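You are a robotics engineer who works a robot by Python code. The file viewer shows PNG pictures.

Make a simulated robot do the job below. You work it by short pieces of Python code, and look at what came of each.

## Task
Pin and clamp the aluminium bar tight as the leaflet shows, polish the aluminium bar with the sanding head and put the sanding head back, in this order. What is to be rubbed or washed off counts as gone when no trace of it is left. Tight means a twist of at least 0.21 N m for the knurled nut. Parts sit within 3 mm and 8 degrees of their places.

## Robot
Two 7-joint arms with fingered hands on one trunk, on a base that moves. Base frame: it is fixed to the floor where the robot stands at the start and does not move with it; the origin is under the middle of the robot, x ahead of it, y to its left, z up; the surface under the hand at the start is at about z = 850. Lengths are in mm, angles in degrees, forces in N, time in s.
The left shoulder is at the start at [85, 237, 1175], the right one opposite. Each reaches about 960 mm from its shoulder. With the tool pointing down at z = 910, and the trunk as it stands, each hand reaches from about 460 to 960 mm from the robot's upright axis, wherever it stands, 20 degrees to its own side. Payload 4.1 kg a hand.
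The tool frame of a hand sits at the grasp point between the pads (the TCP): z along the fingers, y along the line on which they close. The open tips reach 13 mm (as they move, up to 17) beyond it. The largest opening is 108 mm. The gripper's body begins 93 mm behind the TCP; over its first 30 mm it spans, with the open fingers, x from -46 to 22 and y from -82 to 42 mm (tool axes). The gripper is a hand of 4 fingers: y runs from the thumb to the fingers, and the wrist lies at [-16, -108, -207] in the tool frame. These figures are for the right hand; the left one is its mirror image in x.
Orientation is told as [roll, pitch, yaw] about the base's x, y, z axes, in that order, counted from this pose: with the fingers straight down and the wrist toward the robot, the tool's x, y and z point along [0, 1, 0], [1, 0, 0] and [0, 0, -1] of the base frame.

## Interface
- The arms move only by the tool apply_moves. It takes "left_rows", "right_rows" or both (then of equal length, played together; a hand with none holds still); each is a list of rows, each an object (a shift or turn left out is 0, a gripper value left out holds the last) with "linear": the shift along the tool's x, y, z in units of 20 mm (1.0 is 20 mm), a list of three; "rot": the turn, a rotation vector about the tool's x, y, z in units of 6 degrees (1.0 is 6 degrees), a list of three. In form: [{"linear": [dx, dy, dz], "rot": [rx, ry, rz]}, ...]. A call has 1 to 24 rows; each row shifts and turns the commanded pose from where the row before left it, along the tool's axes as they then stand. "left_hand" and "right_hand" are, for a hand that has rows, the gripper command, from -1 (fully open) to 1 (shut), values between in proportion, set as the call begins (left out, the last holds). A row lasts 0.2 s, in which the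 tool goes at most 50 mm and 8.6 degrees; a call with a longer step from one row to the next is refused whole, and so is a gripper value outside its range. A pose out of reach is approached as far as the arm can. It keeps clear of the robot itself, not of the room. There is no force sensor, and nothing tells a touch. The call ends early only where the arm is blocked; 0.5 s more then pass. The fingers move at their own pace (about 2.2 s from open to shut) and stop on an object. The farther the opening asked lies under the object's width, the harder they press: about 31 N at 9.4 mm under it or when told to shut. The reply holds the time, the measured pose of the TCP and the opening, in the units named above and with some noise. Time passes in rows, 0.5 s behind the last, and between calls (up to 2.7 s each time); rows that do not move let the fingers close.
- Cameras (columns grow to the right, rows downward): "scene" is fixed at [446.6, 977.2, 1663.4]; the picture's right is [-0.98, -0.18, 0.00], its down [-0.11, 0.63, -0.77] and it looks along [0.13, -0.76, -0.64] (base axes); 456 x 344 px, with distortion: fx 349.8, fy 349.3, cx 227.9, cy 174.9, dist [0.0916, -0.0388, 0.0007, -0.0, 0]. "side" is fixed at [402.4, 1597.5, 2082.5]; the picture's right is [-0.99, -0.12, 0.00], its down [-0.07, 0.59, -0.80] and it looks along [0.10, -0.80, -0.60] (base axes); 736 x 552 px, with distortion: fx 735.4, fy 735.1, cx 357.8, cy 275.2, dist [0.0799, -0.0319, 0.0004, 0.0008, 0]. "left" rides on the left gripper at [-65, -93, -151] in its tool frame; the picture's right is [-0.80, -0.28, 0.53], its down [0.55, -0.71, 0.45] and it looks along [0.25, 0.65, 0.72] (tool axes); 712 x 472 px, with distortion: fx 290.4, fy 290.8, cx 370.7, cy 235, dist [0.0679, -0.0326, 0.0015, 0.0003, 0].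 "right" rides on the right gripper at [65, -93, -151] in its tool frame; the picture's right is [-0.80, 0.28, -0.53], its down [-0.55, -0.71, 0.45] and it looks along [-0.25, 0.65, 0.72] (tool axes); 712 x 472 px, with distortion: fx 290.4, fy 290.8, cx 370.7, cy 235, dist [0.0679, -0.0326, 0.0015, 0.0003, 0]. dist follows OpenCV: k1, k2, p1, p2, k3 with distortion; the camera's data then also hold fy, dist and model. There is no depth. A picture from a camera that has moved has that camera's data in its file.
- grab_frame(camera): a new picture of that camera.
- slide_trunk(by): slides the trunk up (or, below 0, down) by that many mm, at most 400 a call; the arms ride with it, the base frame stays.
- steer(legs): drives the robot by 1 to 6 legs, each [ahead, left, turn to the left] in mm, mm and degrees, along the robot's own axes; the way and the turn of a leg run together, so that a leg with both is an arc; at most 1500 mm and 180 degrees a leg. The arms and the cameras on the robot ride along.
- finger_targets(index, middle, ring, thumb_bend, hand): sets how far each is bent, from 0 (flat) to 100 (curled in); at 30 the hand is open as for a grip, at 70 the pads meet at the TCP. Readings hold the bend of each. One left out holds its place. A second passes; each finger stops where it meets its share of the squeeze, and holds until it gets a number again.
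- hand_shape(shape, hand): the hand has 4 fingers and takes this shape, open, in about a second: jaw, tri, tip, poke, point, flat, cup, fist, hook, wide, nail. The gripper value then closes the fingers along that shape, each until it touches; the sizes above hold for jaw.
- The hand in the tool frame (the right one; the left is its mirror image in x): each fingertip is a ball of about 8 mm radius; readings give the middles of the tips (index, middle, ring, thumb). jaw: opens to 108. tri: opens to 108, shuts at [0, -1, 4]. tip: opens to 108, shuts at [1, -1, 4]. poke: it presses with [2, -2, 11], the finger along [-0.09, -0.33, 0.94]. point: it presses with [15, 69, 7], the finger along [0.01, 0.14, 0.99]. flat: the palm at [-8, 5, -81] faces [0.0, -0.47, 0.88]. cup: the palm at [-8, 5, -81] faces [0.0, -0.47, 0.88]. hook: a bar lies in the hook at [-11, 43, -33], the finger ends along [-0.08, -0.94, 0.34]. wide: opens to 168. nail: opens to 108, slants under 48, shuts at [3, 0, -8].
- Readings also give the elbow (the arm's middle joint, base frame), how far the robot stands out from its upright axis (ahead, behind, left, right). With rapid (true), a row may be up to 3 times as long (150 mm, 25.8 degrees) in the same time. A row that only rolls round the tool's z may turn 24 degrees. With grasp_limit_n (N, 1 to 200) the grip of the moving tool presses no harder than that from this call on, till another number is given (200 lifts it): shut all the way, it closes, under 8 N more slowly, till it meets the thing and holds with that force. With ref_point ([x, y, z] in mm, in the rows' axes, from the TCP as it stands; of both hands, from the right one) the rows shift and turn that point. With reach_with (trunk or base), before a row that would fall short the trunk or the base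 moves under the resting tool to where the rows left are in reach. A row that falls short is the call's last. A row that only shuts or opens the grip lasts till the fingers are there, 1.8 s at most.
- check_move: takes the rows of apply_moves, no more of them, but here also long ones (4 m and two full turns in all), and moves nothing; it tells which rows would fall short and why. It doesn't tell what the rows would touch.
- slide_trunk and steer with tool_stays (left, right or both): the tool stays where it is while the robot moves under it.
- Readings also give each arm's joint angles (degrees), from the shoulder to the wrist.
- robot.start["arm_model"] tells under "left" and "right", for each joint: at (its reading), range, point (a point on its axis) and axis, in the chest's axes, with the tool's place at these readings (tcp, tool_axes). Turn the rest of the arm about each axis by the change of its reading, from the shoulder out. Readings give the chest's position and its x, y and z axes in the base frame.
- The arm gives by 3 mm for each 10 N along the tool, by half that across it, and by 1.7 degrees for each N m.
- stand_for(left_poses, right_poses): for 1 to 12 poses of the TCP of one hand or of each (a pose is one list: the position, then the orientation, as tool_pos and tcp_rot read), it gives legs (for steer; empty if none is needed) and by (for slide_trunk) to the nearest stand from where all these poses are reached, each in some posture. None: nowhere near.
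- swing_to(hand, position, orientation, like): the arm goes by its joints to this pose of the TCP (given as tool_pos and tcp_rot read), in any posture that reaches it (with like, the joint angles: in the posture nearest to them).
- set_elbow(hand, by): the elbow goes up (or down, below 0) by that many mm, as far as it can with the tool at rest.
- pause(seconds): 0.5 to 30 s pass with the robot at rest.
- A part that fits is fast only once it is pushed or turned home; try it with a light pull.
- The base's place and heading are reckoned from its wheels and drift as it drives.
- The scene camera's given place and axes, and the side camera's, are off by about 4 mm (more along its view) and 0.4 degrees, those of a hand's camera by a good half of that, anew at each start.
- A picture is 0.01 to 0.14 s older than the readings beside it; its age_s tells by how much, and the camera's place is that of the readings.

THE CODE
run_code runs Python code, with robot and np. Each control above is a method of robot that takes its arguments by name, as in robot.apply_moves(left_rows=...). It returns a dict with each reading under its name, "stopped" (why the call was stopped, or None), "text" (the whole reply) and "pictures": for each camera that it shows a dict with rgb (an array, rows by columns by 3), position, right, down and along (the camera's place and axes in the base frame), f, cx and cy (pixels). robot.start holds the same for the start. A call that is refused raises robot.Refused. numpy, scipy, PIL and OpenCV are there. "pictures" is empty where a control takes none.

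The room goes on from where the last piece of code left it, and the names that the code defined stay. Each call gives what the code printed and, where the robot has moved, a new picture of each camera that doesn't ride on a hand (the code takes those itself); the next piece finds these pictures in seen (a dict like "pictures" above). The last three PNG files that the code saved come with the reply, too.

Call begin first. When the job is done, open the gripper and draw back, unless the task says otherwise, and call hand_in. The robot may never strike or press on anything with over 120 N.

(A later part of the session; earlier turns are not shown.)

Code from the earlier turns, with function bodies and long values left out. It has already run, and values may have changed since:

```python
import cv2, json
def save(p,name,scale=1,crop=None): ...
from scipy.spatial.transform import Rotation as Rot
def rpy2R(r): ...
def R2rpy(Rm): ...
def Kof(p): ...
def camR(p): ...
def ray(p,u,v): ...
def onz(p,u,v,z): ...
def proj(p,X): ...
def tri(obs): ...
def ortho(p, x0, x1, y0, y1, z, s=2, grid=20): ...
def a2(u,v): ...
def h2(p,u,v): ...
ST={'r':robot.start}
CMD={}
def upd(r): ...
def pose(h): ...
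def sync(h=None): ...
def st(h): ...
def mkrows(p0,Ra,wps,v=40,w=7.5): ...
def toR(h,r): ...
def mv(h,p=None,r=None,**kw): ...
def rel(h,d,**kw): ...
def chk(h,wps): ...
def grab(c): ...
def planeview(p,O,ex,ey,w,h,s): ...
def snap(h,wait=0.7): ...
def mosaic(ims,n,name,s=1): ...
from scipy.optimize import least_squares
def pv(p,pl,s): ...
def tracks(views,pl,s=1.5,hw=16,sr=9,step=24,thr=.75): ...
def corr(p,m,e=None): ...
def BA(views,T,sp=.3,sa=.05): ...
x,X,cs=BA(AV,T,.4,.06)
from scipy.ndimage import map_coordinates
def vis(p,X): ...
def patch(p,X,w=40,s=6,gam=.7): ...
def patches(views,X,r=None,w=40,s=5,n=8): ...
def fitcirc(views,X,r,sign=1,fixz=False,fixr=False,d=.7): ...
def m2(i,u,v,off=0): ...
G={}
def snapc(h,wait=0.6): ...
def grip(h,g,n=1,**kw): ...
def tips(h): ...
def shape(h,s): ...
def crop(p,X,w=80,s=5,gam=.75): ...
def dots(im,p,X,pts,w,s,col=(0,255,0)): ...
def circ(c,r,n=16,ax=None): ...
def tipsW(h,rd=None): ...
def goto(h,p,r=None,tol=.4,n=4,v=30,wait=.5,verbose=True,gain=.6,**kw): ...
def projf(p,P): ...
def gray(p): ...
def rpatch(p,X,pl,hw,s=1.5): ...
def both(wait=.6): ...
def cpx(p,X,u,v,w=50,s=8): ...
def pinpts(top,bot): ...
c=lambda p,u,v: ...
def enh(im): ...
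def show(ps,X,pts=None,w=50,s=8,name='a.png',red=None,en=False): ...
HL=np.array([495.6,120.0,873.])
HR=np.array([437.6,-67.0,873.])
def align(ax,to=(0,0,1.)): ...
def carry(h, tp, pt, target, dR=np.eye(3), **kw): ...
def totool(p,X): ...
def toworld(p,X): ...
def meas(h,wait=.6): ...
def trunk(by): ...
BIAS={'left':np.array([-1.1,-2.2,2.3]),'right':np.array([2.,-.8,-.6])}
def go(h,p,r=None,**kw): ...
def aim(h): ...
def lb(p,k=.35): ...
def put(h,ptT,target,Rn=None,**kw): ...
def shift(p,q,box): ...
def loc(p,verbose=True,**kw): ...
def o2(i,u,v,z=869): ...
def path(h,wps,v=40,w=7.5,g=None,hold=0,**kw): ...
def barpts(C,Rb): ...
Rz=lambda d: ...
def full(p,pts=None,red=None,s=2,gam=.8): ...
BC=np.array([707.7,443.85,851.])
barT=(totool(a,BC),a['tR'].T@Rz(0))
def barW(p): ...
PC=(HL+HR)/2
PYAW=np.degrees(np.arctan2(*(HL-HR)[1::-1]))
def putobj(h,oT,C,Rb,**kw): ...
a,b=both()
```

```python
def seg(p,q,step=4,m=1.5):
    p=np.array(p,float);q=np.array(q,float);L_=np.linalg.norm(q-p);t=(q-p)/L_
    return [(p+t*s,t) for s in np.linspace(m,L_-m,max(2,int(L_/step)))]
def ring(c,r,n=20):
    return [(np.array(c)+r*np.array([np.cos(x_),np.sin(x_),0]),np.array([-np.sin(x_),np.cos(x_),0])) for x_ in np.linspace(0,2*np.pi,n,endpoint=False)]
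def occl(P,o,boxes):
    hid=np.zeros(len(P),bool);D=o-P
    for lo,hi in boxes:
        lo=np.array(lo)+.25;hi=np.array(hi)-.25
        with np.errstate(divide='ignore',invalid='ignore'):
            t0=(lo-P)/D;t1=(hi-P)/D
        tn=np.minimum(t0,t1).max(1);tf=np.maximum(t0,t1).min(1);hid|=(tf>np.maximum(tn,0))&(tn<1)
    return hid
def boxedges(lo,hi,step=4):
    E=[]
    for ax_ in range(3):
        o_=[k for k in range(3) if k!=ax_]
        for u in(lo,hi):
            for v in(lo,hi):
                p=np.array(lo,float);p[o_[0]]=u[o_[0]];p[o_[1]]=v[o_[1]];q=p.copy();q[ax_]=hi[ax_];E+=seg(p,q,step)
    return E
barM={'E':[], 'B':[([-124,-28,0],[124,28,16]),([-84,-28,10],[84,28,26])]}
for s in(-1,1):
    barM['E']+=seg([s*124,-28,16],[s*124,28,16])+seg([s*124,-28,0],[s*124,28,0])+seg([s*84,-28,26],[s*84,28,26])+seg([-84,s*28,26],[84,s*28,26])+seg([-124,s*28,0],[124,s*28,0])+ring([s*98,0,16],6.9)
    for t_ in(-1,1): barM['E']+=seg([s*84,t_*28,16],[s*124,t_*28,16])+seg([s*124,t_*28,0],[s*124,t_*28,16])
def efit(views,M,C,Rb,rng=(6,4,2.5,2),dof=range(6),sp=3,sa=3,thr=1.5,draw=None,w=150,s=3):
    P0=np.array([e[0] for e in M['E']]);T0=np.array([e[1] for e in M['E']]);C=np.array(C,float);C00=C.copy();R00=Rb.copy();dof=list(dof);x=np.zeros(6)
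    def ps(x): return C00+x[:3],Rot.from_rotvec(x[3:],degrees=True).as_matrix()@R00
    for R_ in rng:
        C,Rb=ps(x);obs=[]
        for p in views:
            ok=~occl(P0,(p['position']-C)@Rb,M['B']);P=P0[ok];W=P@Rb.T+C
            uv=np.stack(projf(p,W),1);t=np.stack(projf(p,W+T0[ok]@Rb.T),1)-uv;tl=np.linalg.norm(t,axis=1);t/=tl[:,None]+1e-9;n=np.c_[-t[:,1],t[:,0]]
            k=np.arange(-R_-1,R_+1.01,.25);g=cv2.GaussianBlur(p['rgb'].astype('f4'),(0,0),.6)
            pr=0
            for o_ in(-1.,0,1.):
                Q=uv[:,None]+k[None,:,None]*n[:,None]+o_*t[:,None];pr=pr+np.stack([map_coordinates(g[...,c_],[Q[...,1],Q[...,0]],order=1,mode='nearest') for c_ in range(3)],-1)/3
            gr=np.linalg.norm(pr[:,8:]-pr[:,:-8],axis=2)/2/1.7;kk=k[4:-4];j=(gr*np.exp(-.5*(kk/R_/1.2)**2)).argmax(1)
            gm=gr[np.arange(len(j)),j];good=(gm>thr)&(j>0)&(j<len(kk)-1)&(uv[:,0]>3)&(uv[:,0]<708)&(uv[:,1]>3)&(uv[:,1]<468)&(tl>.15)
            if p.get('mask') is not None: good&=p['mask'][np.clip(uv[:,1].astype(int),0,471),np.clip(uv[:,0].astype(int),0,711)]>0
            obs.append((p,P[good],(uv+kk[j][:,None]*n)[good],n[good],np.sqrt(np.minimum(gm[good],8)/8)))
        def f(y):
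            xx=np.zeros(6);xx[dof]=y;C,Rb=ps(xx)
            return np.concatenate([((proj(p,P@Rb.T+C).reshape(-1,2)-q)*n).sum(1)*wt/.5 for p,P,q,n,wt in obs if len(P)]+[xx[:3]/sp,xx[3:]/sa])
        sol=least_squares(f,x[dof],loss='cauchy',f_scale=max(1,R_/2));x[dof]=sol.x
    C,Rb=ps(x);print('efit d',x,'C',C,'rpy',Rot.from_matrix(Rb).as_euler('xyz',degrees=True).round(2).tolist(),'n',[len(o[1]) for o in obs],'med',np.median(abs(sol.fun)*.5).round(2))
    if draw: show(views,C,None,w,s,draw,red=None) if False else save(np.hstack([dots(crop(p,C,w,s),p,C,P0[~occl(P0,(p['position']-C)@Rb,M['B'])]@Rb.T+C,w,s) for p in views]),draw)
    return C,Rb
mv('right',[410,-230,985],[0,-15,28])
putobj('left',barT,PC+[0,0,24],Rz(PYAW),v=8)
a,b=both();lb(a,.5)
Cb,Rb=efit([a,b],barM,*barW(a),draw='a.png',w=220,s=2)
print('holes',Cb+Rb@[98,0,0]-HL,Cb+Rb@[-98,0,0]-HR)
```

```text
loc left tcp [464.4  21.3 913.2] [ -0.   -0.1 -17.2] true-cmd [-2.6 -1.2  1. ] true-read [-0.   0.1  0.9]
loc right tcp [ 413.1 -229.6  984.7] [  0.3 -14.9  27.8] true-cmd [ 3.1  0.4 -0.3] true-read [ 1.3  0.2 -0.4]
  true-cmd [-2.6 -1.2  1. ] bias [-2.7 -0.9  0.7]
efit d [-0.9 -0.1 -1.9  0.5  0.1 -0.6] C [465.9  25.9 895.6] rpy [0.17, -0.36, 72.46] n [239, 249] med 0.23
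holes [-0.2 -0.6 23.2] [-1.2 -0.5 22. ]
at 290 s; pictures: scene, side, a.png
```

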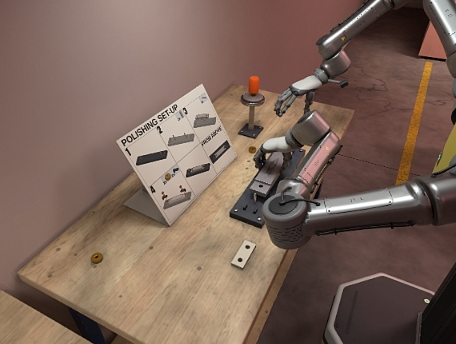

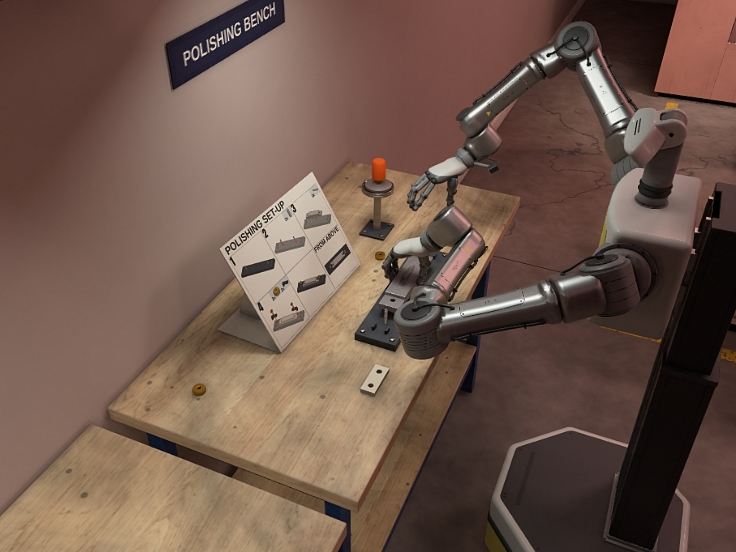

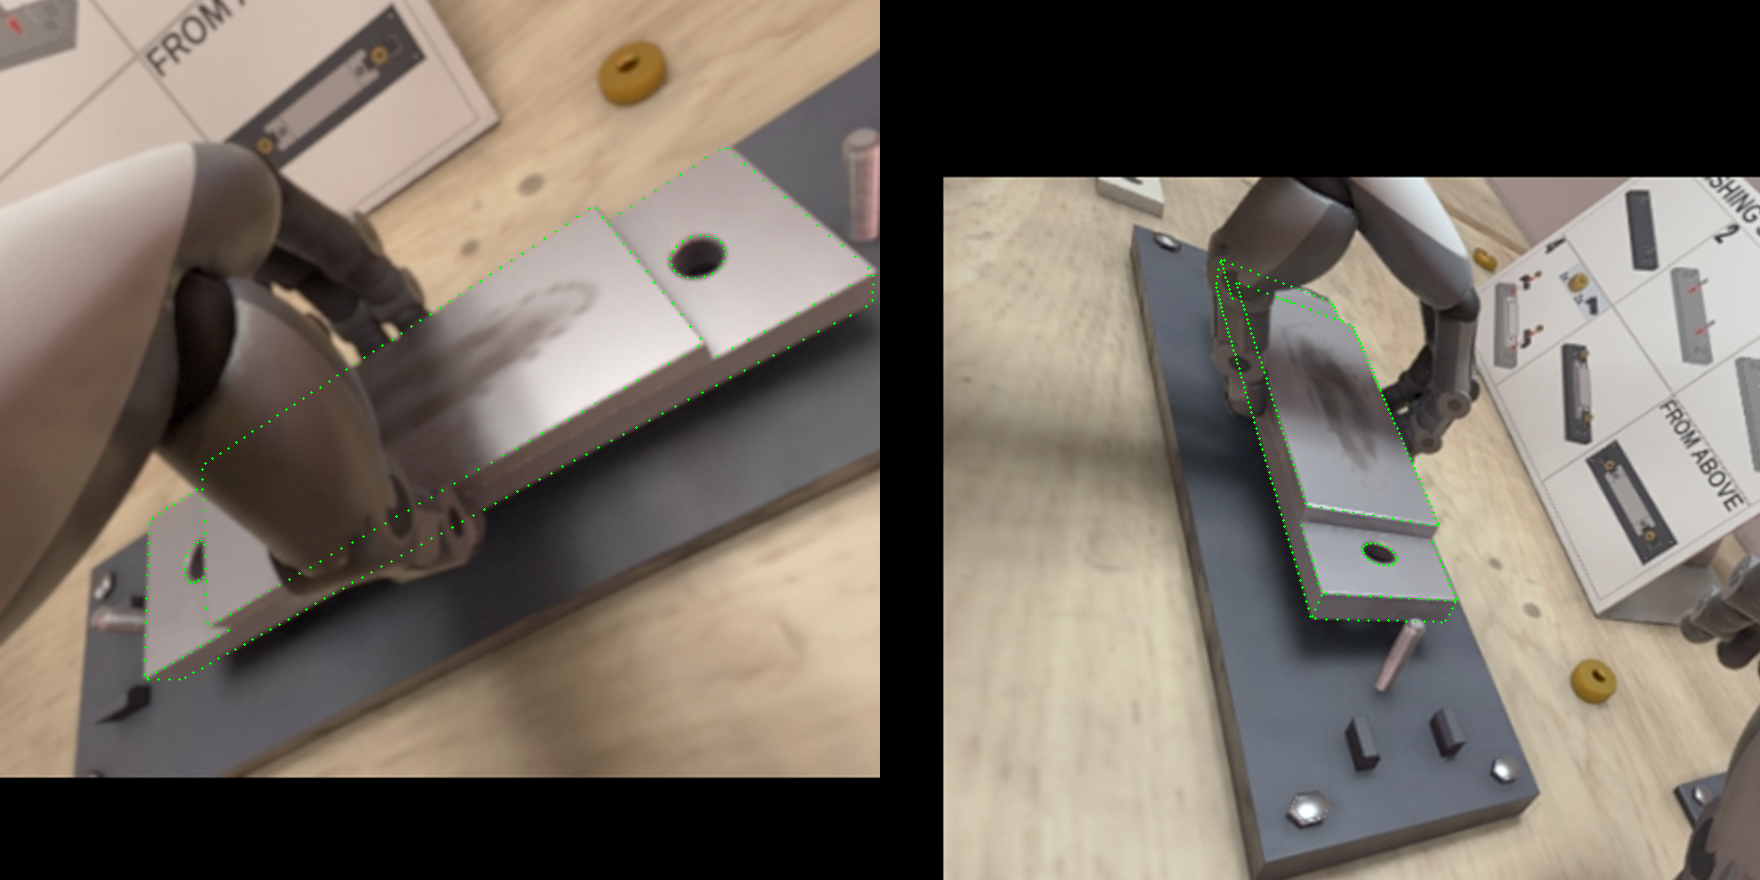

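```python
def objT(p,C,Rb): return (totool(p,C),p['tR'].T@Rb)
def nudge(h,p,C,Rb,Cn,Rn,**kw):
    dR=Rn@Rb.T;return carry(h,p['tp'],C,Cn,dR,**kw)
PCt=PC+[-.3,0,0]
barT=objT(a,Cb,Rb)
nudge('left',a,Cb,Rb,PCt+[0,0,20.5],Rz(PYAW),v=3)
a,b=both();Cb,Rb=efit([a,b],barM,*barW(a),rng=(3,2,2));print('holes',Cb+Rb@[98,0,0]-HL,Cb+Rb@[-98,0,0]-HR)
barT=objT(a,Cb,Rb)
nudge('left',a,Cb,Rb,PCt+[0,0,20],Rz(PYAW),v=3);rel('left',[0,0,-8],v=1.5)
a,b=both();Cb,Rb=efit([a,b],barM,*barW(a),draw='a.png',w=220,s=2);print('holes',Cb+Rb@[98,0,0]-HL,Cb+Rb@[-98,0,0]-HR)
```

```text
loc left tcp [464.8  21.8 911.1] [ -0.   -0.1 -17.2] true-cmd [-2.6 -1.4  1. ] true-read [-0.1  0.5  0.5]
loc right tcp [ 413.1 -229.5  984.7] [  0.2 -14.9  27.8] true-cmd [ 3.1  0.5 -0.3] true-read [ 1.3  0.3 -0.4]
efit d [ 0.  0. -0.  0.  0.  0.] C [466.4  26.5 893.5] rpy [0.19, -0.39, 72.47] n [239, 243] med 0.24
holes [ 0.3 -0.1 21.2] [-0.7  0.  19.8]
loc left tcp [465.   22.1 903.6] [ -0.8  -0.4 -16.7] true-cmd [-2.3 -1.2  1.9] true-read [ 0.5 -0.7 -0.2]
loc right tcp [ 413.2 -229.5  984.7] [  0.3 -14.9  27.8] true-cmd [ 3.2  0.5 -0.3] true-read [ 1.4  0.3 -0.4]
efit d [-0.  -0.   0.2  0.1  0.1 -0.1] C [466.5  26.6 886.1] rpy [0.0, 0.29, 72.82] n [237, 240] med 0.24
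holes [-0.1  0.2 12.6] [-0.  -0.1 13.6]
at 294 s; pictures: scene, side, a.png
```

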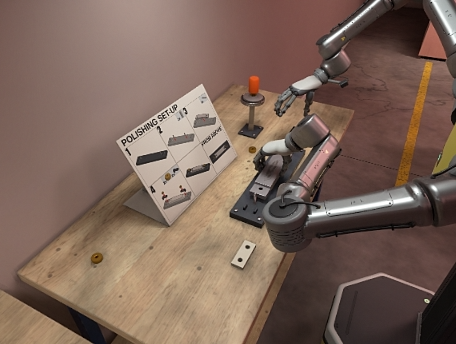

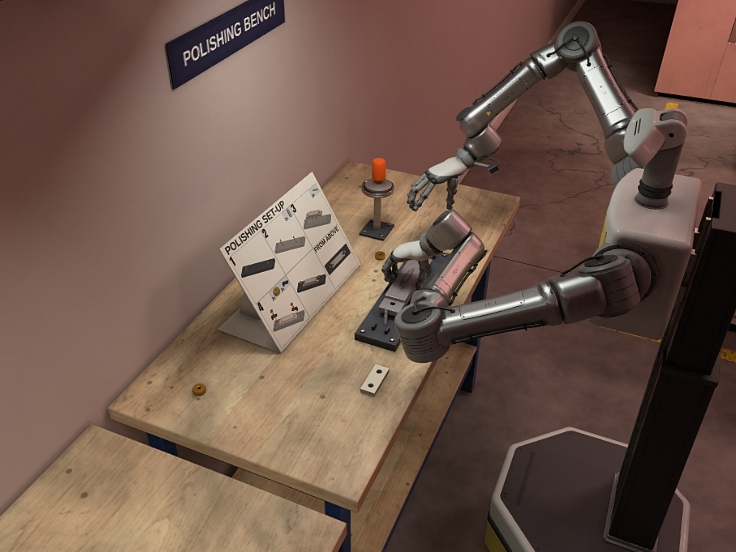

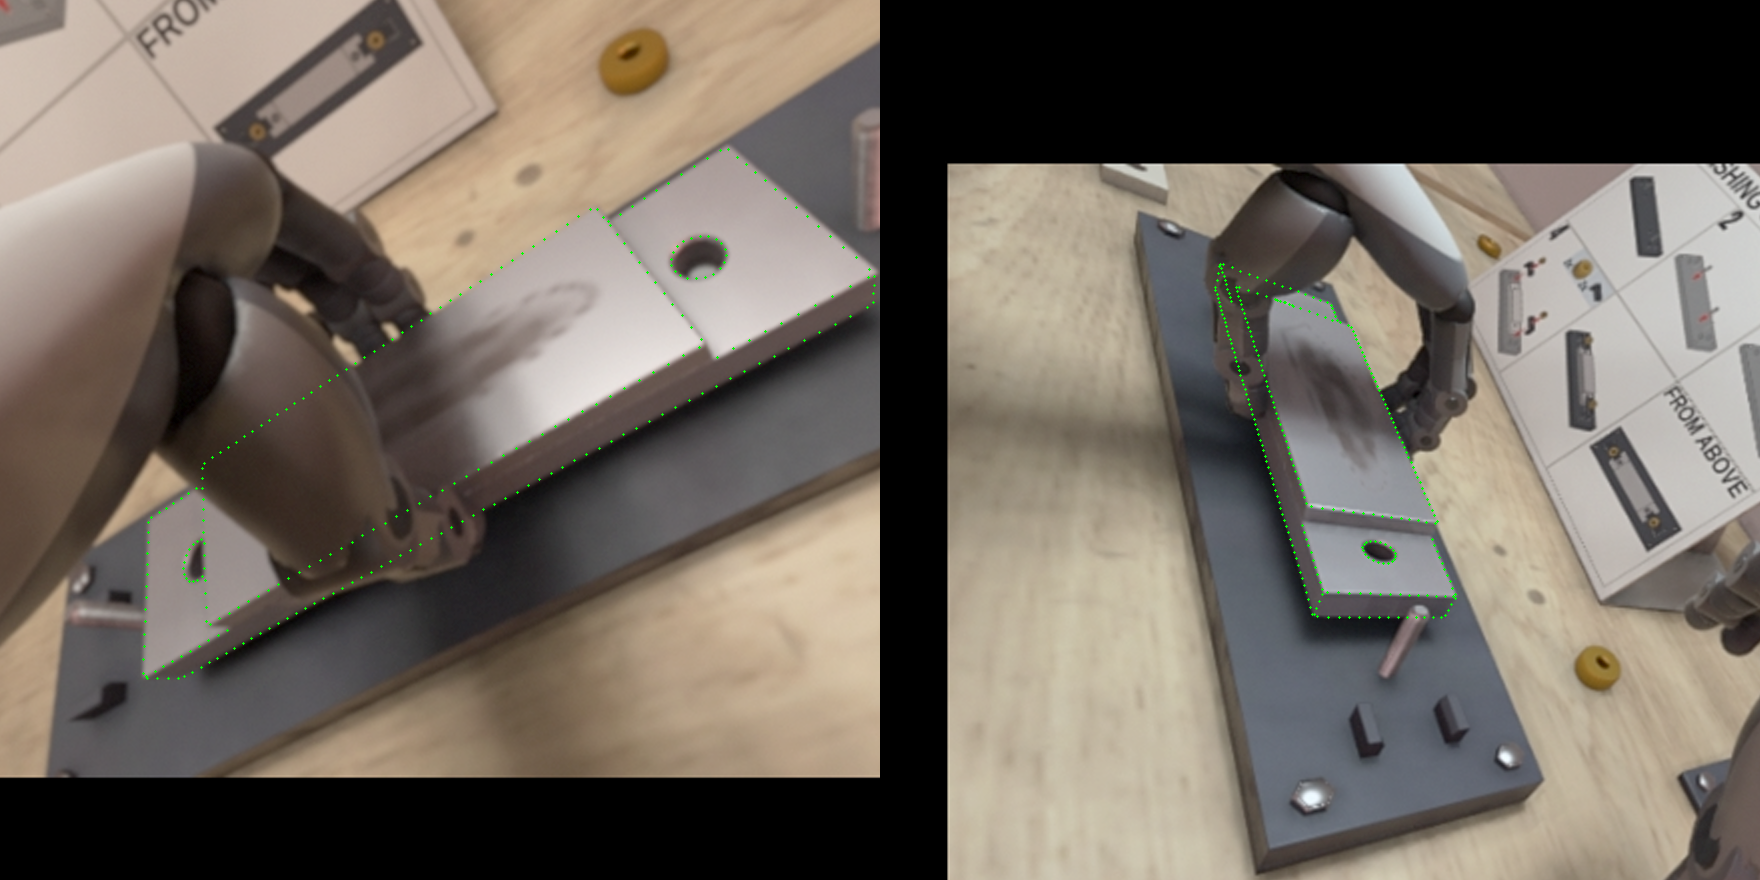

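```python
barT=objT(a,Cb,Rb)
rel('left',[0,0,-9],v=1.5)
a,b=both();Cb,Rb=efit([a,b],barM,*barW(a));print('holes',Cb+Rb@[98,0,0]-HL,Cb+Rb@[-98,0,0]-HR)
barT=objT(a,Cb,Rb)
rel('left',[0,0,-(Cb[2]-873)-3.5],v=1.5)
a,b=both();Cb,Rb=efit([a,b],barM,*barW(a),draw='a.png',w=220,s=2);print('holes',Cb+Rb@[98,0,0]-HL,Cb+Rb@[-98,0,0]-HR)
```

```text
loc left tcp [464.8  22.  894.8] [ -0.8  -0.3 -16.7] true-cmd [-2.5 -1.3  2.1] true-read [ 0.2 -1.9  1.4]
loc right tcp [ 413.1 -229.5  984.7] [  0.3 -14.9  27.8] true-cmd [ 3.1  0.5 -0.3] true-read [ 1.3  0.3 -0.4]
efit d [ 0.2 -0.1 -0.1 -0.2 -0.2  0.2] C [466.5  26.4 877.1] rpy [-0.18, 0.42, 73.03] n [239, 242] med 0.25
holes [-0.5  0.1  3.4] [ 0.3 -0.4  4.8]
loc left tcp [464.7  21.4 889.9] [ -0.7  -0.4 -16.7] true-cmd [-2.6 -2.   4.8] true-read [ 1.3 -0.1  0.1]
loc right tcp [ 412.8 -229.4  984.8] [  0.2 -14.9  27.8] true-cmd [ 2.8  0.6 -0.2] true-read [1.6 0.6 0.2]
efit d [-0.5  0.   0.9  0.7  0.4 -0.1] C [465.9  25.8 873.2] rpy [0.3, -0.32, 72.88] n [243, 242] med 0.26
holes [-0.9 -0.6  0.7] [-0.6 -0.9 -0.4]
at 299 s; pictures: scene, side, a.png
```

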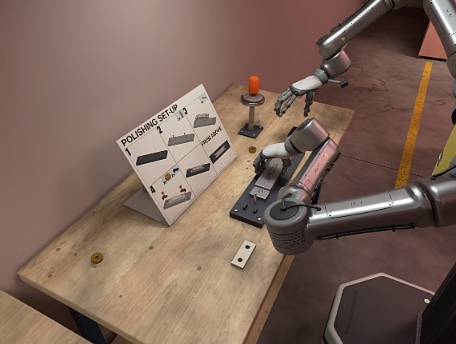

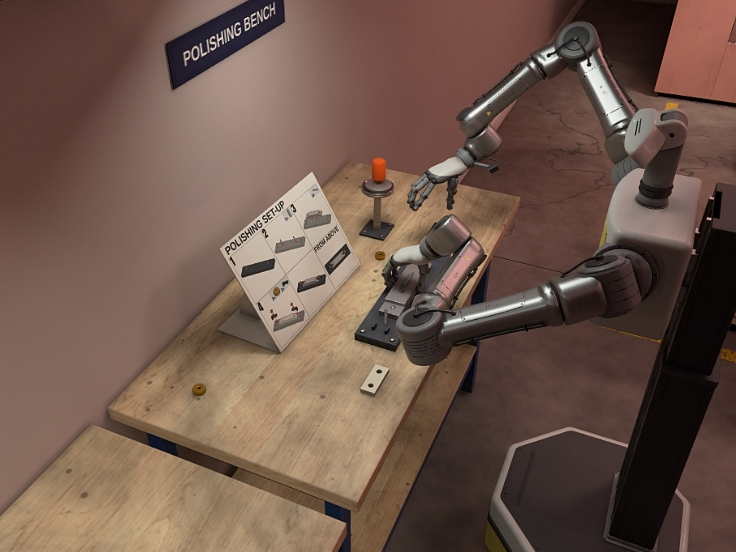

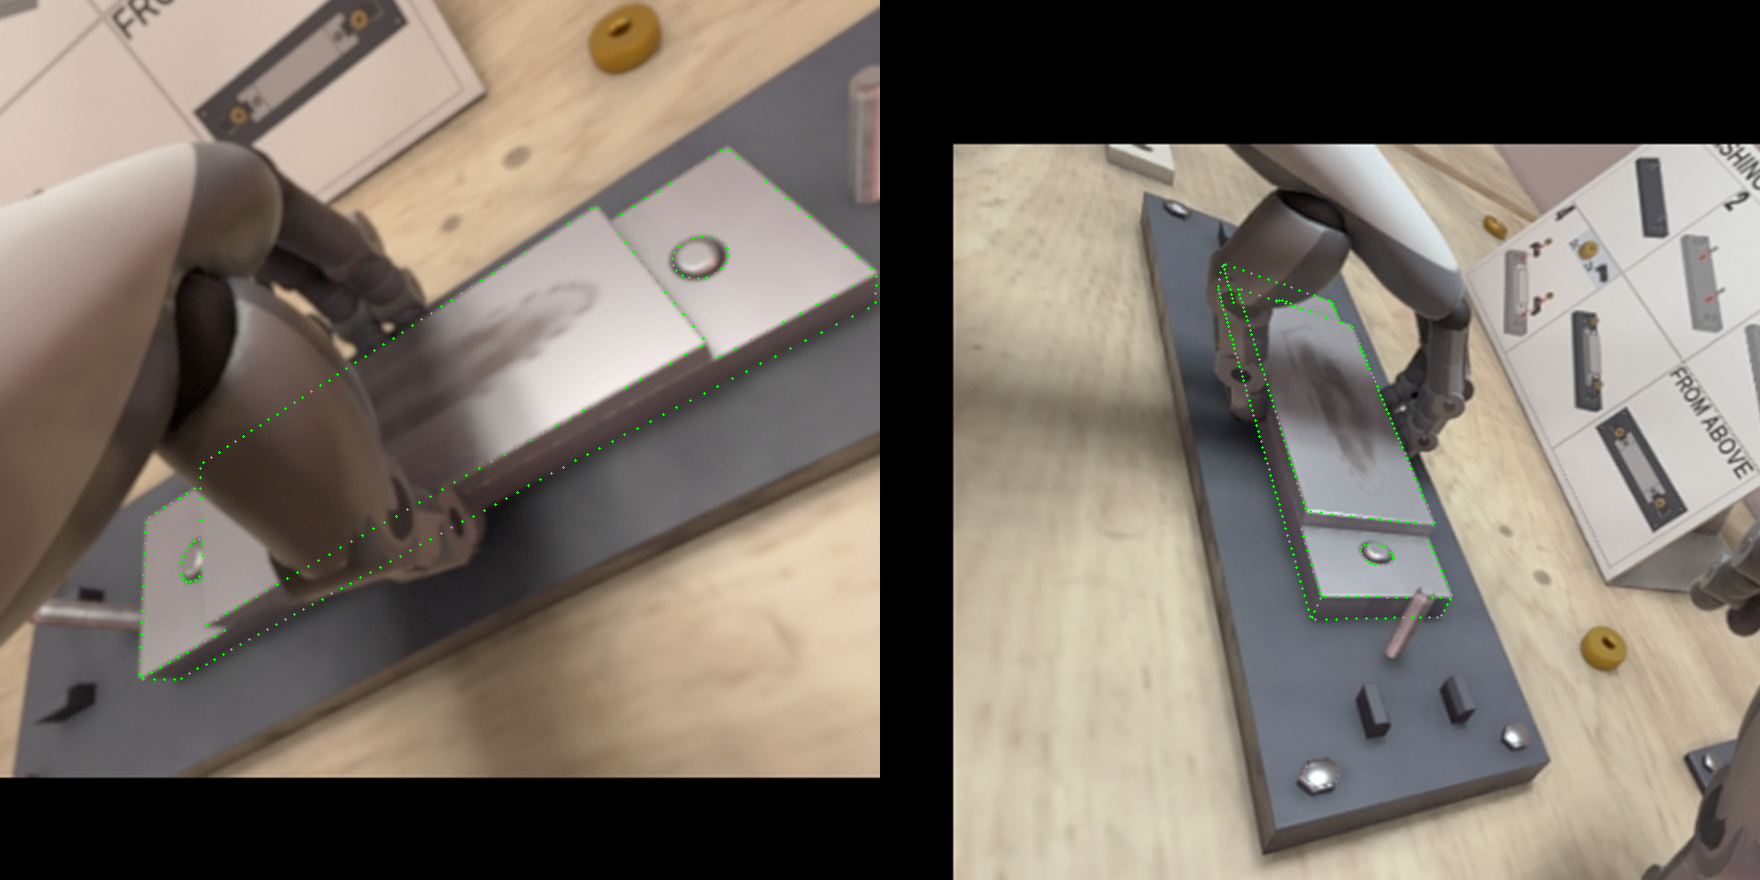

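```python
rel('left',[0,0,2.5],v=3)
grip('left',-.55,2);upd(robot.pause(seconds=.5));tips('left')
rel('left',[0,0,80],v=15)
go('left',[540,300,1020],[0,0,-17])
st('right')
BIAS['right']=np.array([2.8,0,-.4])
KV=[]
for P,O in [([400,-260,990],[0,0,10]),([370,-350,960],[0,0,-17]),([330,-370,950],[0,-15,-17]),([400,-330,950],[0,10,-45]),([350,-400,960],[0,0,10])]:
    go('right',P,O);p=meas('right');p['nomask']=False;KV.append(p);st('right');lb(p)
mosaic(KV,3,'a.png',.8)
```

```text
left w 84.5 bend [39.0, 39.0, 39.0, 38.0] tips [[-8.4, 50.1, 3.7], [9.1, 48.9, 4.2], [27.3, 50.1, 0.4], [6.1, -49.2, 3.3]]
right t 305.9 pos [413.8, -228.5, 984.7] rot [0.1, -15.0, 27.9] w 108.1 bend [30.0, 30.0, 30.0, 30.0] | cmd [ 410. -230.  985.] [ -0. -15.  28.] 
   q [124.2, 67.7, -142.3, 108.4, -136.8, -7.6, -108.9] elb [61.1, -375.3, 1407.1]
!! chest axes: [[0.9577, -0.2878, -0.0037], [0.2878, 0.9577, -0.0005], [0.0037, -0.0006, 1.0]]
Traceback (most recent call last):
  File "code45", line 10, in <module>
    go('right',P,O);p=meas('right');p['nomask']=False;KV.append(p);st('right');lb(p)
    ~~^^^^^^^^^^^^^
  File "code26", line 3, in go
    def go(h,p,r=None,**kw): return mv(h,np.array(p,float)-BIAS[h],r,**kw)
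                                    ~~^^^^^^^^^^^^^^^^^^^^^^^^^^^^^^^^^^^^
  File "code4", line 39, in mv
    def mv(h,p=None,r=None,**kw): return path(h,[(p,r)],**kw)
                                         ~~~~^^^^^^^^^^^^^^^^
  File "code37", line 10, in path
    print('!!',r['text'][r['text'].find('chest axes'):]);upd(robot.pause(seconds=.6));sync(h);BIAS[h]=np.zeros(3);raise RuntimeError('move cut short')
                                                                                                                  ^^^^^^^^^^^^^^^^^^^^^^^^^^^^^^^^^^^^
RuntimeError: move cut short
at 308 s; pictures: scene, side
```

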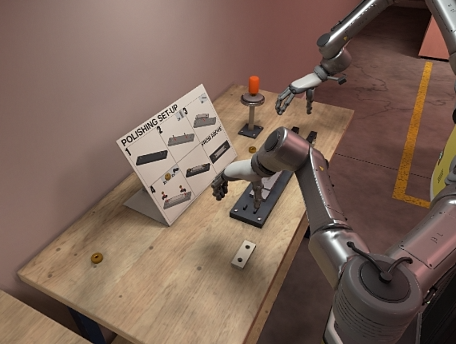

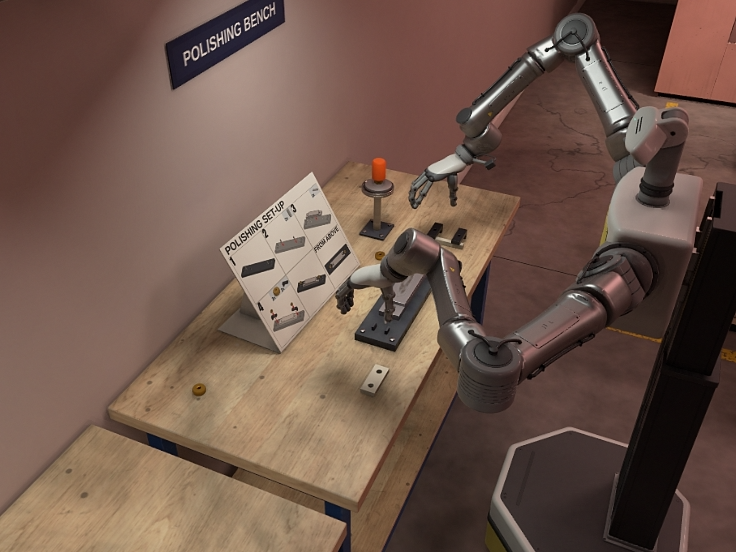

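```python
st('right')
r=upd(robot.set_elbow(hand='right',by=-180));print({k:v for k,v in r.items() if k not in ST['r'] or k in('stopped',)});st('right');print(r['text'][-300:]);print(r.keys())
```

```text
right t 308.1 pos [407.7, -241.8, 986.7] rot [0.8, -8.7, 19.8] w 108.1 bend [30.0, 30.0, 30.0, 30.0] | cmd [ 407.7 -241.8  986.7] [ 0.8 -8.7 19.8] 
   q [130.4, 62.2, -147.9, 111.1, -149.5, -1.3, -84.5] elb [75.0, -342.8, 1438.6]
{'stopped': None}
right t 308.6 pos [407.7, -241.8, 986.7] rot [0.8, -8.7, 19.8] w 108.1 bend [30.0, 30.0, 30.0, 30.0] | cmd [ 407.7 -241.8  986.7] [ 0.8 -8.7 19.8] 
   q [130.4, 62.2, -147.9, 111.1, -149.5, -1.3, -84.5] elb [75.0, -342.8, 1438.6]
proached as far as the arm can: row 1
trunk travel left (down, up): [-679.0, 261.0]
robot x, y, heading: [-109.3, 158.2, -16.7]
stands out: [689.0, 289.0, 660.0, 507.0]
chest position: [-103.2, 157.9, 1172.4]
chest axes: [[0.9577, -0.2878, -0.0037], [0.2878, 0.9577, -0.0005], [0.0037, -0.0006, 1.0]]
dict_keys(['stopped', 'text', 'time_s', 'left_tool_pos', 'left_tcp_rot', 'left_gripper_width', 'left_shape', 'left_bend', 'left_fingertips', 'left_joint angles', 'left_elbow', 'right_tool_pos', 'right_tcp_rot', 'right_gripper_width', 'right_shape', 'right_bend', 'right_fingertips', 'right_joint angles', 'right_elbow', 'right hand out of reach, approached as far as the arm can', 'trunk travel left (down, up)', 'robot x, y, heading', 'stands out', 'chest position', 'chest axes', 'pictures'])
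at 309 s; pictures: scene, side
```

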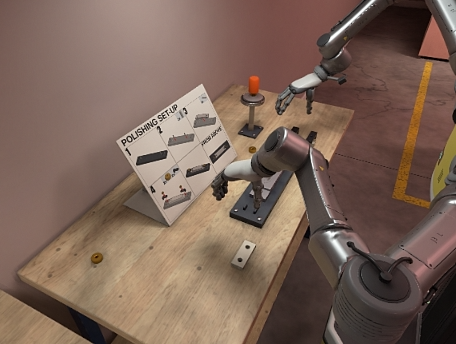

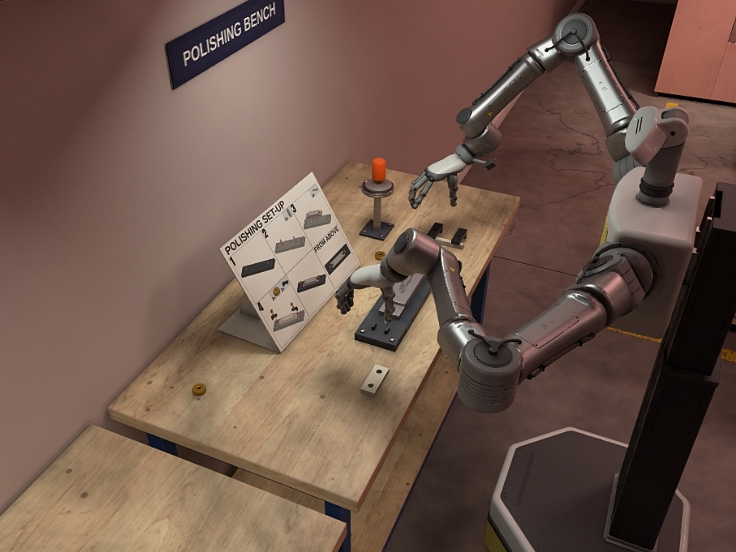

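```python
AM=robot.start['arm_model']
def fk(h,q,rd=None,joints=False):
    m=AM[h];Rm=np.eye(3);t=np.zeros(3);J=[]
    for i in range(7):
        ax_=np.array(m['axis'][i]);pt=np.array(m['point'][i]);J.append(Rm@pt+t)
        Ri=Rot.from_rotvec(ax_/np.linalg.norm(ax_)*np.radians(q[i]-m['at'][i])).as_matrix()
        t=t+Rm@(pt-Ri@pt);Rm=Rm@Ri
    rd=rd or ST['r'];Cx=np.array(rd['chest axes']).T;c0=np.array(rd['chest position'])
    P=c0+Cx@(Rm@np.array(m['tcp'])+t);Rt=Cx@Rm@np.array(m['tool_axes']).T
    return (P,Rt,c0+np.array(J)@Cx.T) if joints else (P,Rt)
def ik(h,P,Rt,q0,rd=None,w=.02):
    rg=np.array(AM[h]['range']);q0=np.clip(q0,rg[:,0]+2.1,rg[:,1]-2.1)
    def f(q):
        p,R_=fk(h,q,rd);return np.r_[p-P,Rot.from_matrix(R_@Rt.T).as_rotvec(degrees=True)*3,(q-q0)*w]
    s=least_squares(f,q0,bounds=(rg[:,0]+2,rg[:,1]-2));return s.x,np.linalg.norm(s.fun[:6])
q=np.array(ST['r']['right_joint angles']);P,Rt=fk('right',q);print(P,R2rpy(Rt))
qn,e=ik('right',np.array([380,-240,1050.]),rpy2R([0,0,-10]),np.array([70,65,-50,105,-108,80,-130.]));print(qn,e)
for s in np.linspace(0,1,9):
    P,Rt=fk('right',q+(qn-q)*s);print(P,R2rpy(Rt))
```

```text
[ 403.9 -242.3  989. ] [ 0.8 -8.9 19.8]
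[  67.2   74.7  -47.5  113.2 -108.7   76.7 -132.1] 0.0024059659456951875
[ 403.9 -242.3  989. ] [ 0.8 -8.9 19.8]
[ 434.5 -207.7  984.8] [  0.3 -13.4  17.5]
[ 455.4 -183.8  987.5] [  0.4 -16.2  13.6]
[ 466.8 -171.6  994.6] [  0.7 -17.3   8.9]
[ 468.5 -170.6 1004.3] [  1.2 -16.6   3.8]
[ 460.7 -179.2 1015. ] [  1.4 -14.2  -1. ]
[ 443.1 -195.1 1026.1] [  1.3 -10.4  -5. ]
[ 416.1 -216.1 1037.7] [ 0.8 -5.6 -8.1]
[ 380. -240. 1050.] [ -0.   0. -10.]
at 309 s; pictures: none, as the robot has not moved
```

```python
sync('right')
chk('right',[([390,-120,1040],[0,-15,25])])
mv('right',[390,-120,1040],[0,-15,25]);st('right')
q=np.array(ST['r']['right_joint angles'])
qn,e=ik('right',np.array([360,-150,1060.]),rpy2R([0,0,-10]),np.array([70,65,-50,105,-108,80,-130.]));print(qn,e)
for s in np.linspace(0,1,7):
    P,Rt=fk('right',q+(qn-q)*s);print(P,R2rpy(Rt))
```

```text
every row is in reach
right fingertips at the last pose, as now bent (base frame): [[440.0, -86.0, 1052.0], [449.0, -103.0, 1052.0], [456.0, -120.0, 1056.0], [340.0, -151.0, 1022.0]]
right t 310.0 pos [391.1, -120.4, 1041.3] rot [0.1, -14.8, 24.8] w 108.1 bend [30.0, 30.0, 30.0, 30.0] | cmd [ 390. -120. 1040.] [ -0. -15.  25.] 
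   q [132.7, 64.6, -133.3, 123.2, -138.9, 11.9, -92.7] elb [60.4, -340.1, 1451.5]
[  74.1   65.7  -48.8  121.4 -111.3   87.5 -117.2] 0.004832337481891589
[ 387.5 -121.7 1043.4] [ -0.  -15.1  24.8]
[ 409.5  -98.4 1041.2] [ -0.8 -16.9  20.3]
[ 420.9  -85.8 1043. ] [ -0.7 -17.1  14.5]
[ 421.8  -85.4 1047.1] [ -0.1 -15.5   8.1]
[ 412.2  -97.  1051.8] [  0.4 -12.    1.5]
[ 391.7 -119.3 1056.2] [ 0.5 -6.7 -4.6]
[ 360. -150. 1060.] [  0.   0. -10.]
at 310 s; pictures: scene, side
```

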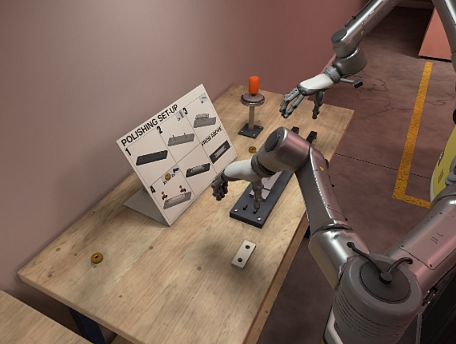

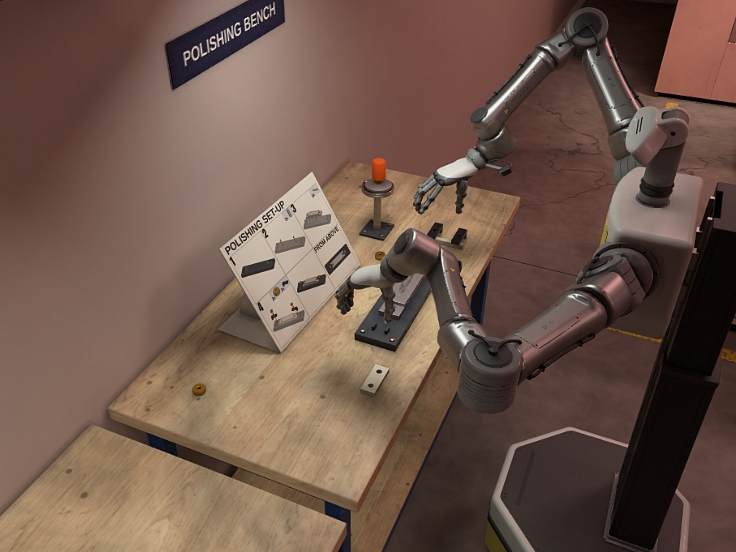

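```python
def swing(h,P,O,like):
    r=upd(robot.swing_to(hand=h,position=[float(x) for x in P],orientation=[float(x) for x in O],like=[float(x) for x in like]));upd(robot.pause(seconds=.6))
    CMD[h]=[np.array(P,float),rpy2R(O)];st(h);return r
swing('right',[360,-150,1060],[0,0,-10],qn);p=meas('right');lb(p,1);print(R2rpy(p['tR']))
KV=[]
for P,O in [([400,-260,990],[0,5,0]),([370,-350,960],[0,0,-17]),([330,-370,950],[0,-12,-20]),([390,-330,950],[0,10,-45])]:
    go('right',P,O);p=meas('right');p['nomask']=False;KV.append(p);st('right');lb(p)
mosaic(KV,2,'a.png',1.2)
```

```text
right t 313.2 pos [360.1, -149.7, 1059.0] rot [0.2, -0.2, -9.8] w 108.1 bend [30.0, 30.0, 30.0, 30.0] | cmd [ 360. -150. 1060.] [  0.   0. -10.] 
   q [74.8, 66.7, -49.3, 122.2, -110.8, 86.9, -116.7] elb [85.2, -434.4, 1219.1]
  true-cmd [ 0.9 -0.2  0.2] bias [ 0.9 -0.2  0.2]
[ 0.2 -0.1 -9.9]
right t 315.8 pos [399.3, -262.0, 989.5] rot [-0.1, 5.0, 0.0] w 108.1 bend [30.0, 30.0, 30.0, 30.0] | cmd [ 399.1 -259.8  989.8] [0. 5. 0.] 
   q [62.5, 72.8, -50.9, 104.2, -104.0, 68.6, -150.5] elb [28.1, -458.5, 1182.8]
  true-cmd [ 1.2 -2.5 -0.3] bias [ 1. -1.  0.]
right t 317.4 pos [370.0, -349.3, 959.7] rot [0.3, 0.0, -16.7] w 108.1 bend [30.0, 30.0, 30.0, 30.0] | cmd [ 369. -349.  960.] [  0.   0. -17.] 
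   q [53.5, 83.0, -49.4, 107.4, -112.0, 61.0, -136.9] elb [-44.9, -473.9, 1196.2]
  true-cmd [ 1.2 -0.9  0.4] bias [ 1.1 -1.   0.2]
right t 318.8 pos [329.9, -368.7, 950.8] rot [0.0, -11.9, -19.9] w 108.1 bend [30.0, 30.0, 30.0, 30.0] | cmd [ 328.9 -369.   949.8] [  0. -12. -20.] 
   q [43.9, 92.8, -46.9, 120.2, -128.6, 50.4, -119.1] elb [-109.6, -473.0, 1220.3]
  true-cmd [ 1.4 -0.1  1.6] bias [ 1.2 -0.7  0.7]
right t 320.8 pos [388.7, -330.2, 949.6] rot [0.0, 10.2, -44.9] w 108.1 bend [30.0, 30.0, 30.0, 30.0] | cmd [ 388.8 -329.3  949.3] [  0.  10. -45.] 
   q [59.9, 70.6, -49.7, 100.7, -116.8, 86.7, -111.0] elb [36.7, -454.2, 1164.2]
  true-cmd [ 1.3 -0.1 -0.1] bias [ 1.2 -0.5  0.4]
at 321 s; pictures: scene, side, a.png
```

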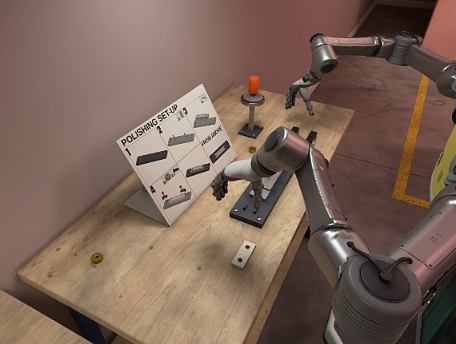

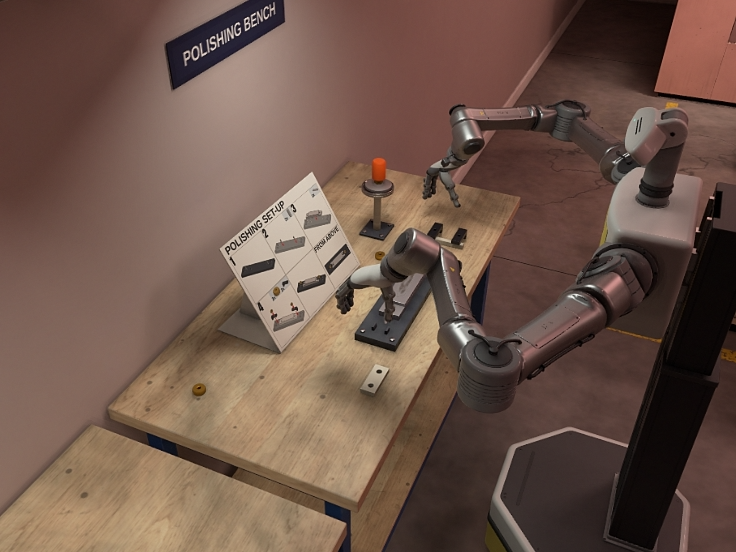

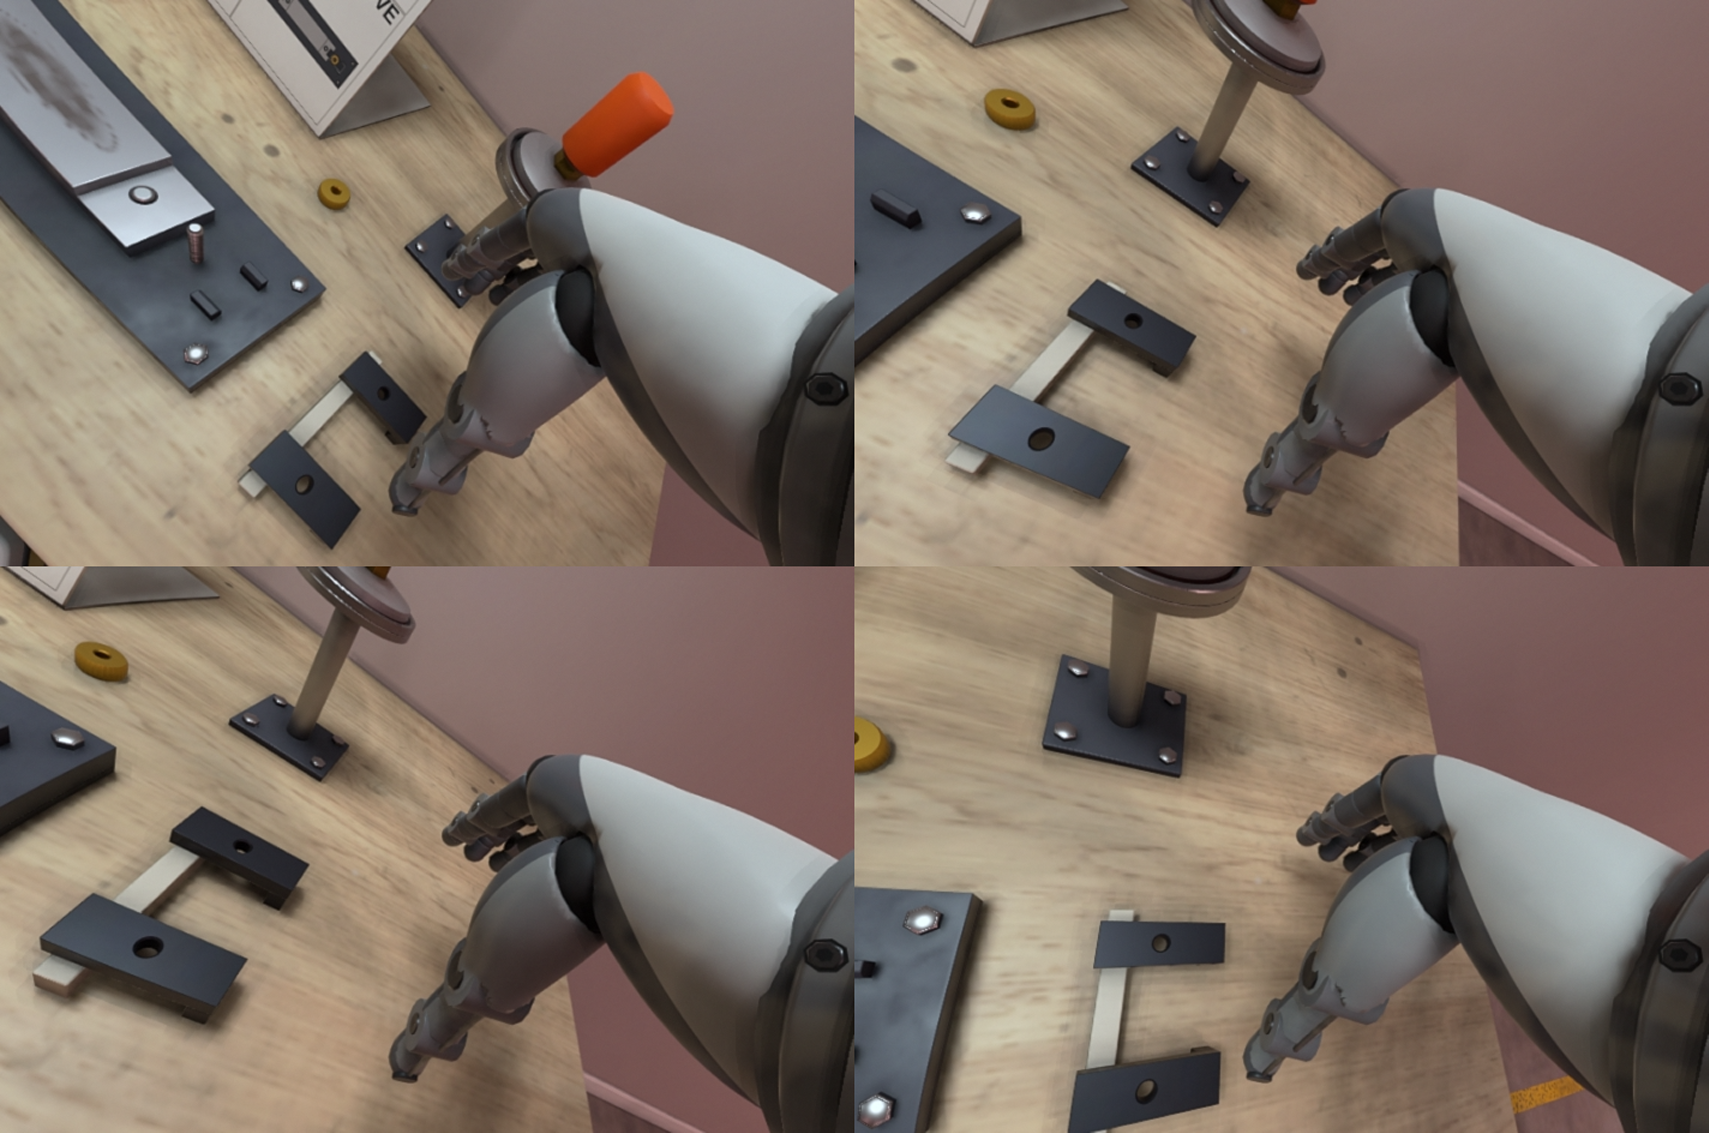

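```python
def k2(i,u,v): return (KV[i],(u-(i%2)*854.4+.5)/1.2-.5,(v-(i//2)*566.4+.5)/1.2-.5)
Rp=Rz(PYAW)
def pl(X): return (np.array(X)-PC)@Rp
def unpl(X): return PC+np.array(X)@Rp.T
K={}
K['A hole']=tri([k2(0,383,393),k2(1,1133,320),k2(2,242,847),k2(3,1160,943)])
K['A toeF']=tri([k2(0,366,351),k2(1,1097,279),k2(2,202,807),k2(3,1101,921)])
K['A toeN']=tri([k2(0,341,375),k2(1,1070,309),k2(2,171,832),k2(3,1094,967)])
K['A heelF']=tri([k2(0,427,417),k2(1,1196,337),k2(2,309,864),k2(3,1225,923)])
K['A heelN']=tri([k2(0,405,444),k2(1,1175,370),k2(2,290,892),k2(3,1225,962)])
K['B hole']=tri([k2(0,304,484),k2(1,1041,438),k2(2,148,947),k2(3,1145,1090)])
K['B toeF']=tri([k2(0,286,430),k2(1,995,385),k2(2,93,894),k2(3,1079,1070)])
K['B toeN']=tri([k2(0,250,465),k2(1,949,434),k2(2,41,937)])
K['B heelF']=tri([k2(0,361,509),k2(1,1130,447),k2(2,247,959),k2(3,1220,1051)])
K['B heelN']=tri([k2(0,333,548),k2(1,1102,498),k2(2,217,1009),k2(3,1219,1101)])
K['A heel bot']=tri([k2(1,1169,376),k2(2,280,909)])
K['nut2']=tri([k2(0,335,190),k2(1,1011,103),k2(2,103,656)])
for k,v in K.items(): print(k,v,pl(v[0]))
print('studs',pl(G['sR'][:3]),pl(G['sL'][:3]))
def pview(p,x0,x1,y0,y1,z,s=5,gam=.6):
    im=planeview(p,unpl([x1,y0,z]),-Rp[:,0],Rp[:,1],x1-x0,y1-y0,s);im=(255*(im/255.)**gam).astype('u1')
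    for x_ in range(int(np.ceil(x0/10)*10),int(x1),10):
        cv2.putText(im,str(x_),(int((x1-x_)*s)-12,12),0,.35,(255,255,0),1)
        for y_ in range(int(np.ceil(y0/10)*10),int(y1),10): cv2.circle(im,(int((x1-x_)*s),int((y_-y0)*s)),1,(0,255,255),-1)
    for y_ in range(int(np.ceil(y0/10)*10),int(y1),10): cv2.putText(im,str(y_),(2,int((y_-y0)*s)+4),0,.35,(255,255,0),1)
    return im
save(np.vstack([np.hstack([pview(p,-220,-110,-40,40,z) for p in (KV[0],cs[0],cs[7])]) for z in(8,12)]),'a.png')
```

```text
A hole (array([ 402.3, -275.8,  877.8]), [0.4, 0.6, 0.4, 0.4]) [-307.8  -28.2    4.8]
A toeF (array([ 424.1, -247.9,  878.5]), [0.4, 0.2, 0.2, 0.3]) [-274.7  -40.7    5.5]
A toeN (array([ 400. , -240.4,  876.4]), [0.7, 0.8, 0.6, 0.2]) [-274.7  -15.4    3.4]
A heelF (array([ 402.2, -317.8,  878.8]), [0.6, 0.5, 0.3, 0.4]) [-348.   -40.5    5.8]
A heelN (array([ 377.7, -310.2,  876.3]), [0.3, 0.9, 0.6, 1.5]) [-348.   -14.8    3.3]
B hole (array([ 329.8, -253.4,  877.8]), [0.5, 0.1, 0.1, 0.4]) [-307.8   47.7    4.8]
B toeF (array([ 352.1, -225.7,  876.8]), [0.8, 0.8, 0.8, 1.1]) [-274.8   34.6    3.8]
B toeN (array([ 327.2, -218.2,  879.7]), [0.3, 0.1, 0.4]) [-275.    60.6    6.7]
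B heelF (array([ 330. , -295.6,  877.9]), [0.6, 0.2, 0.3, 0.5]) [-348.2   35.1    4.9]
B heelN (array([ 305.7, -289.3,  875.3]), [0.8, 0.3, 0.7, 0.4]) [-349.3   60.2    2.3]
A heel bot (array([ 380.1, -311.5,  850.6]), [0.4, 0.4]) [-348.4  -17.5  -22.4]
nut2 (array([ 556.9, -149. ,  860.8]), [0.5, 0.3, 0.3]) [-140.8 -138.2  -12.2]
studs [-145.1   -0.2   44.3] [145.4  -0.2  44.2]
at 321 s; pictures: a.png
```

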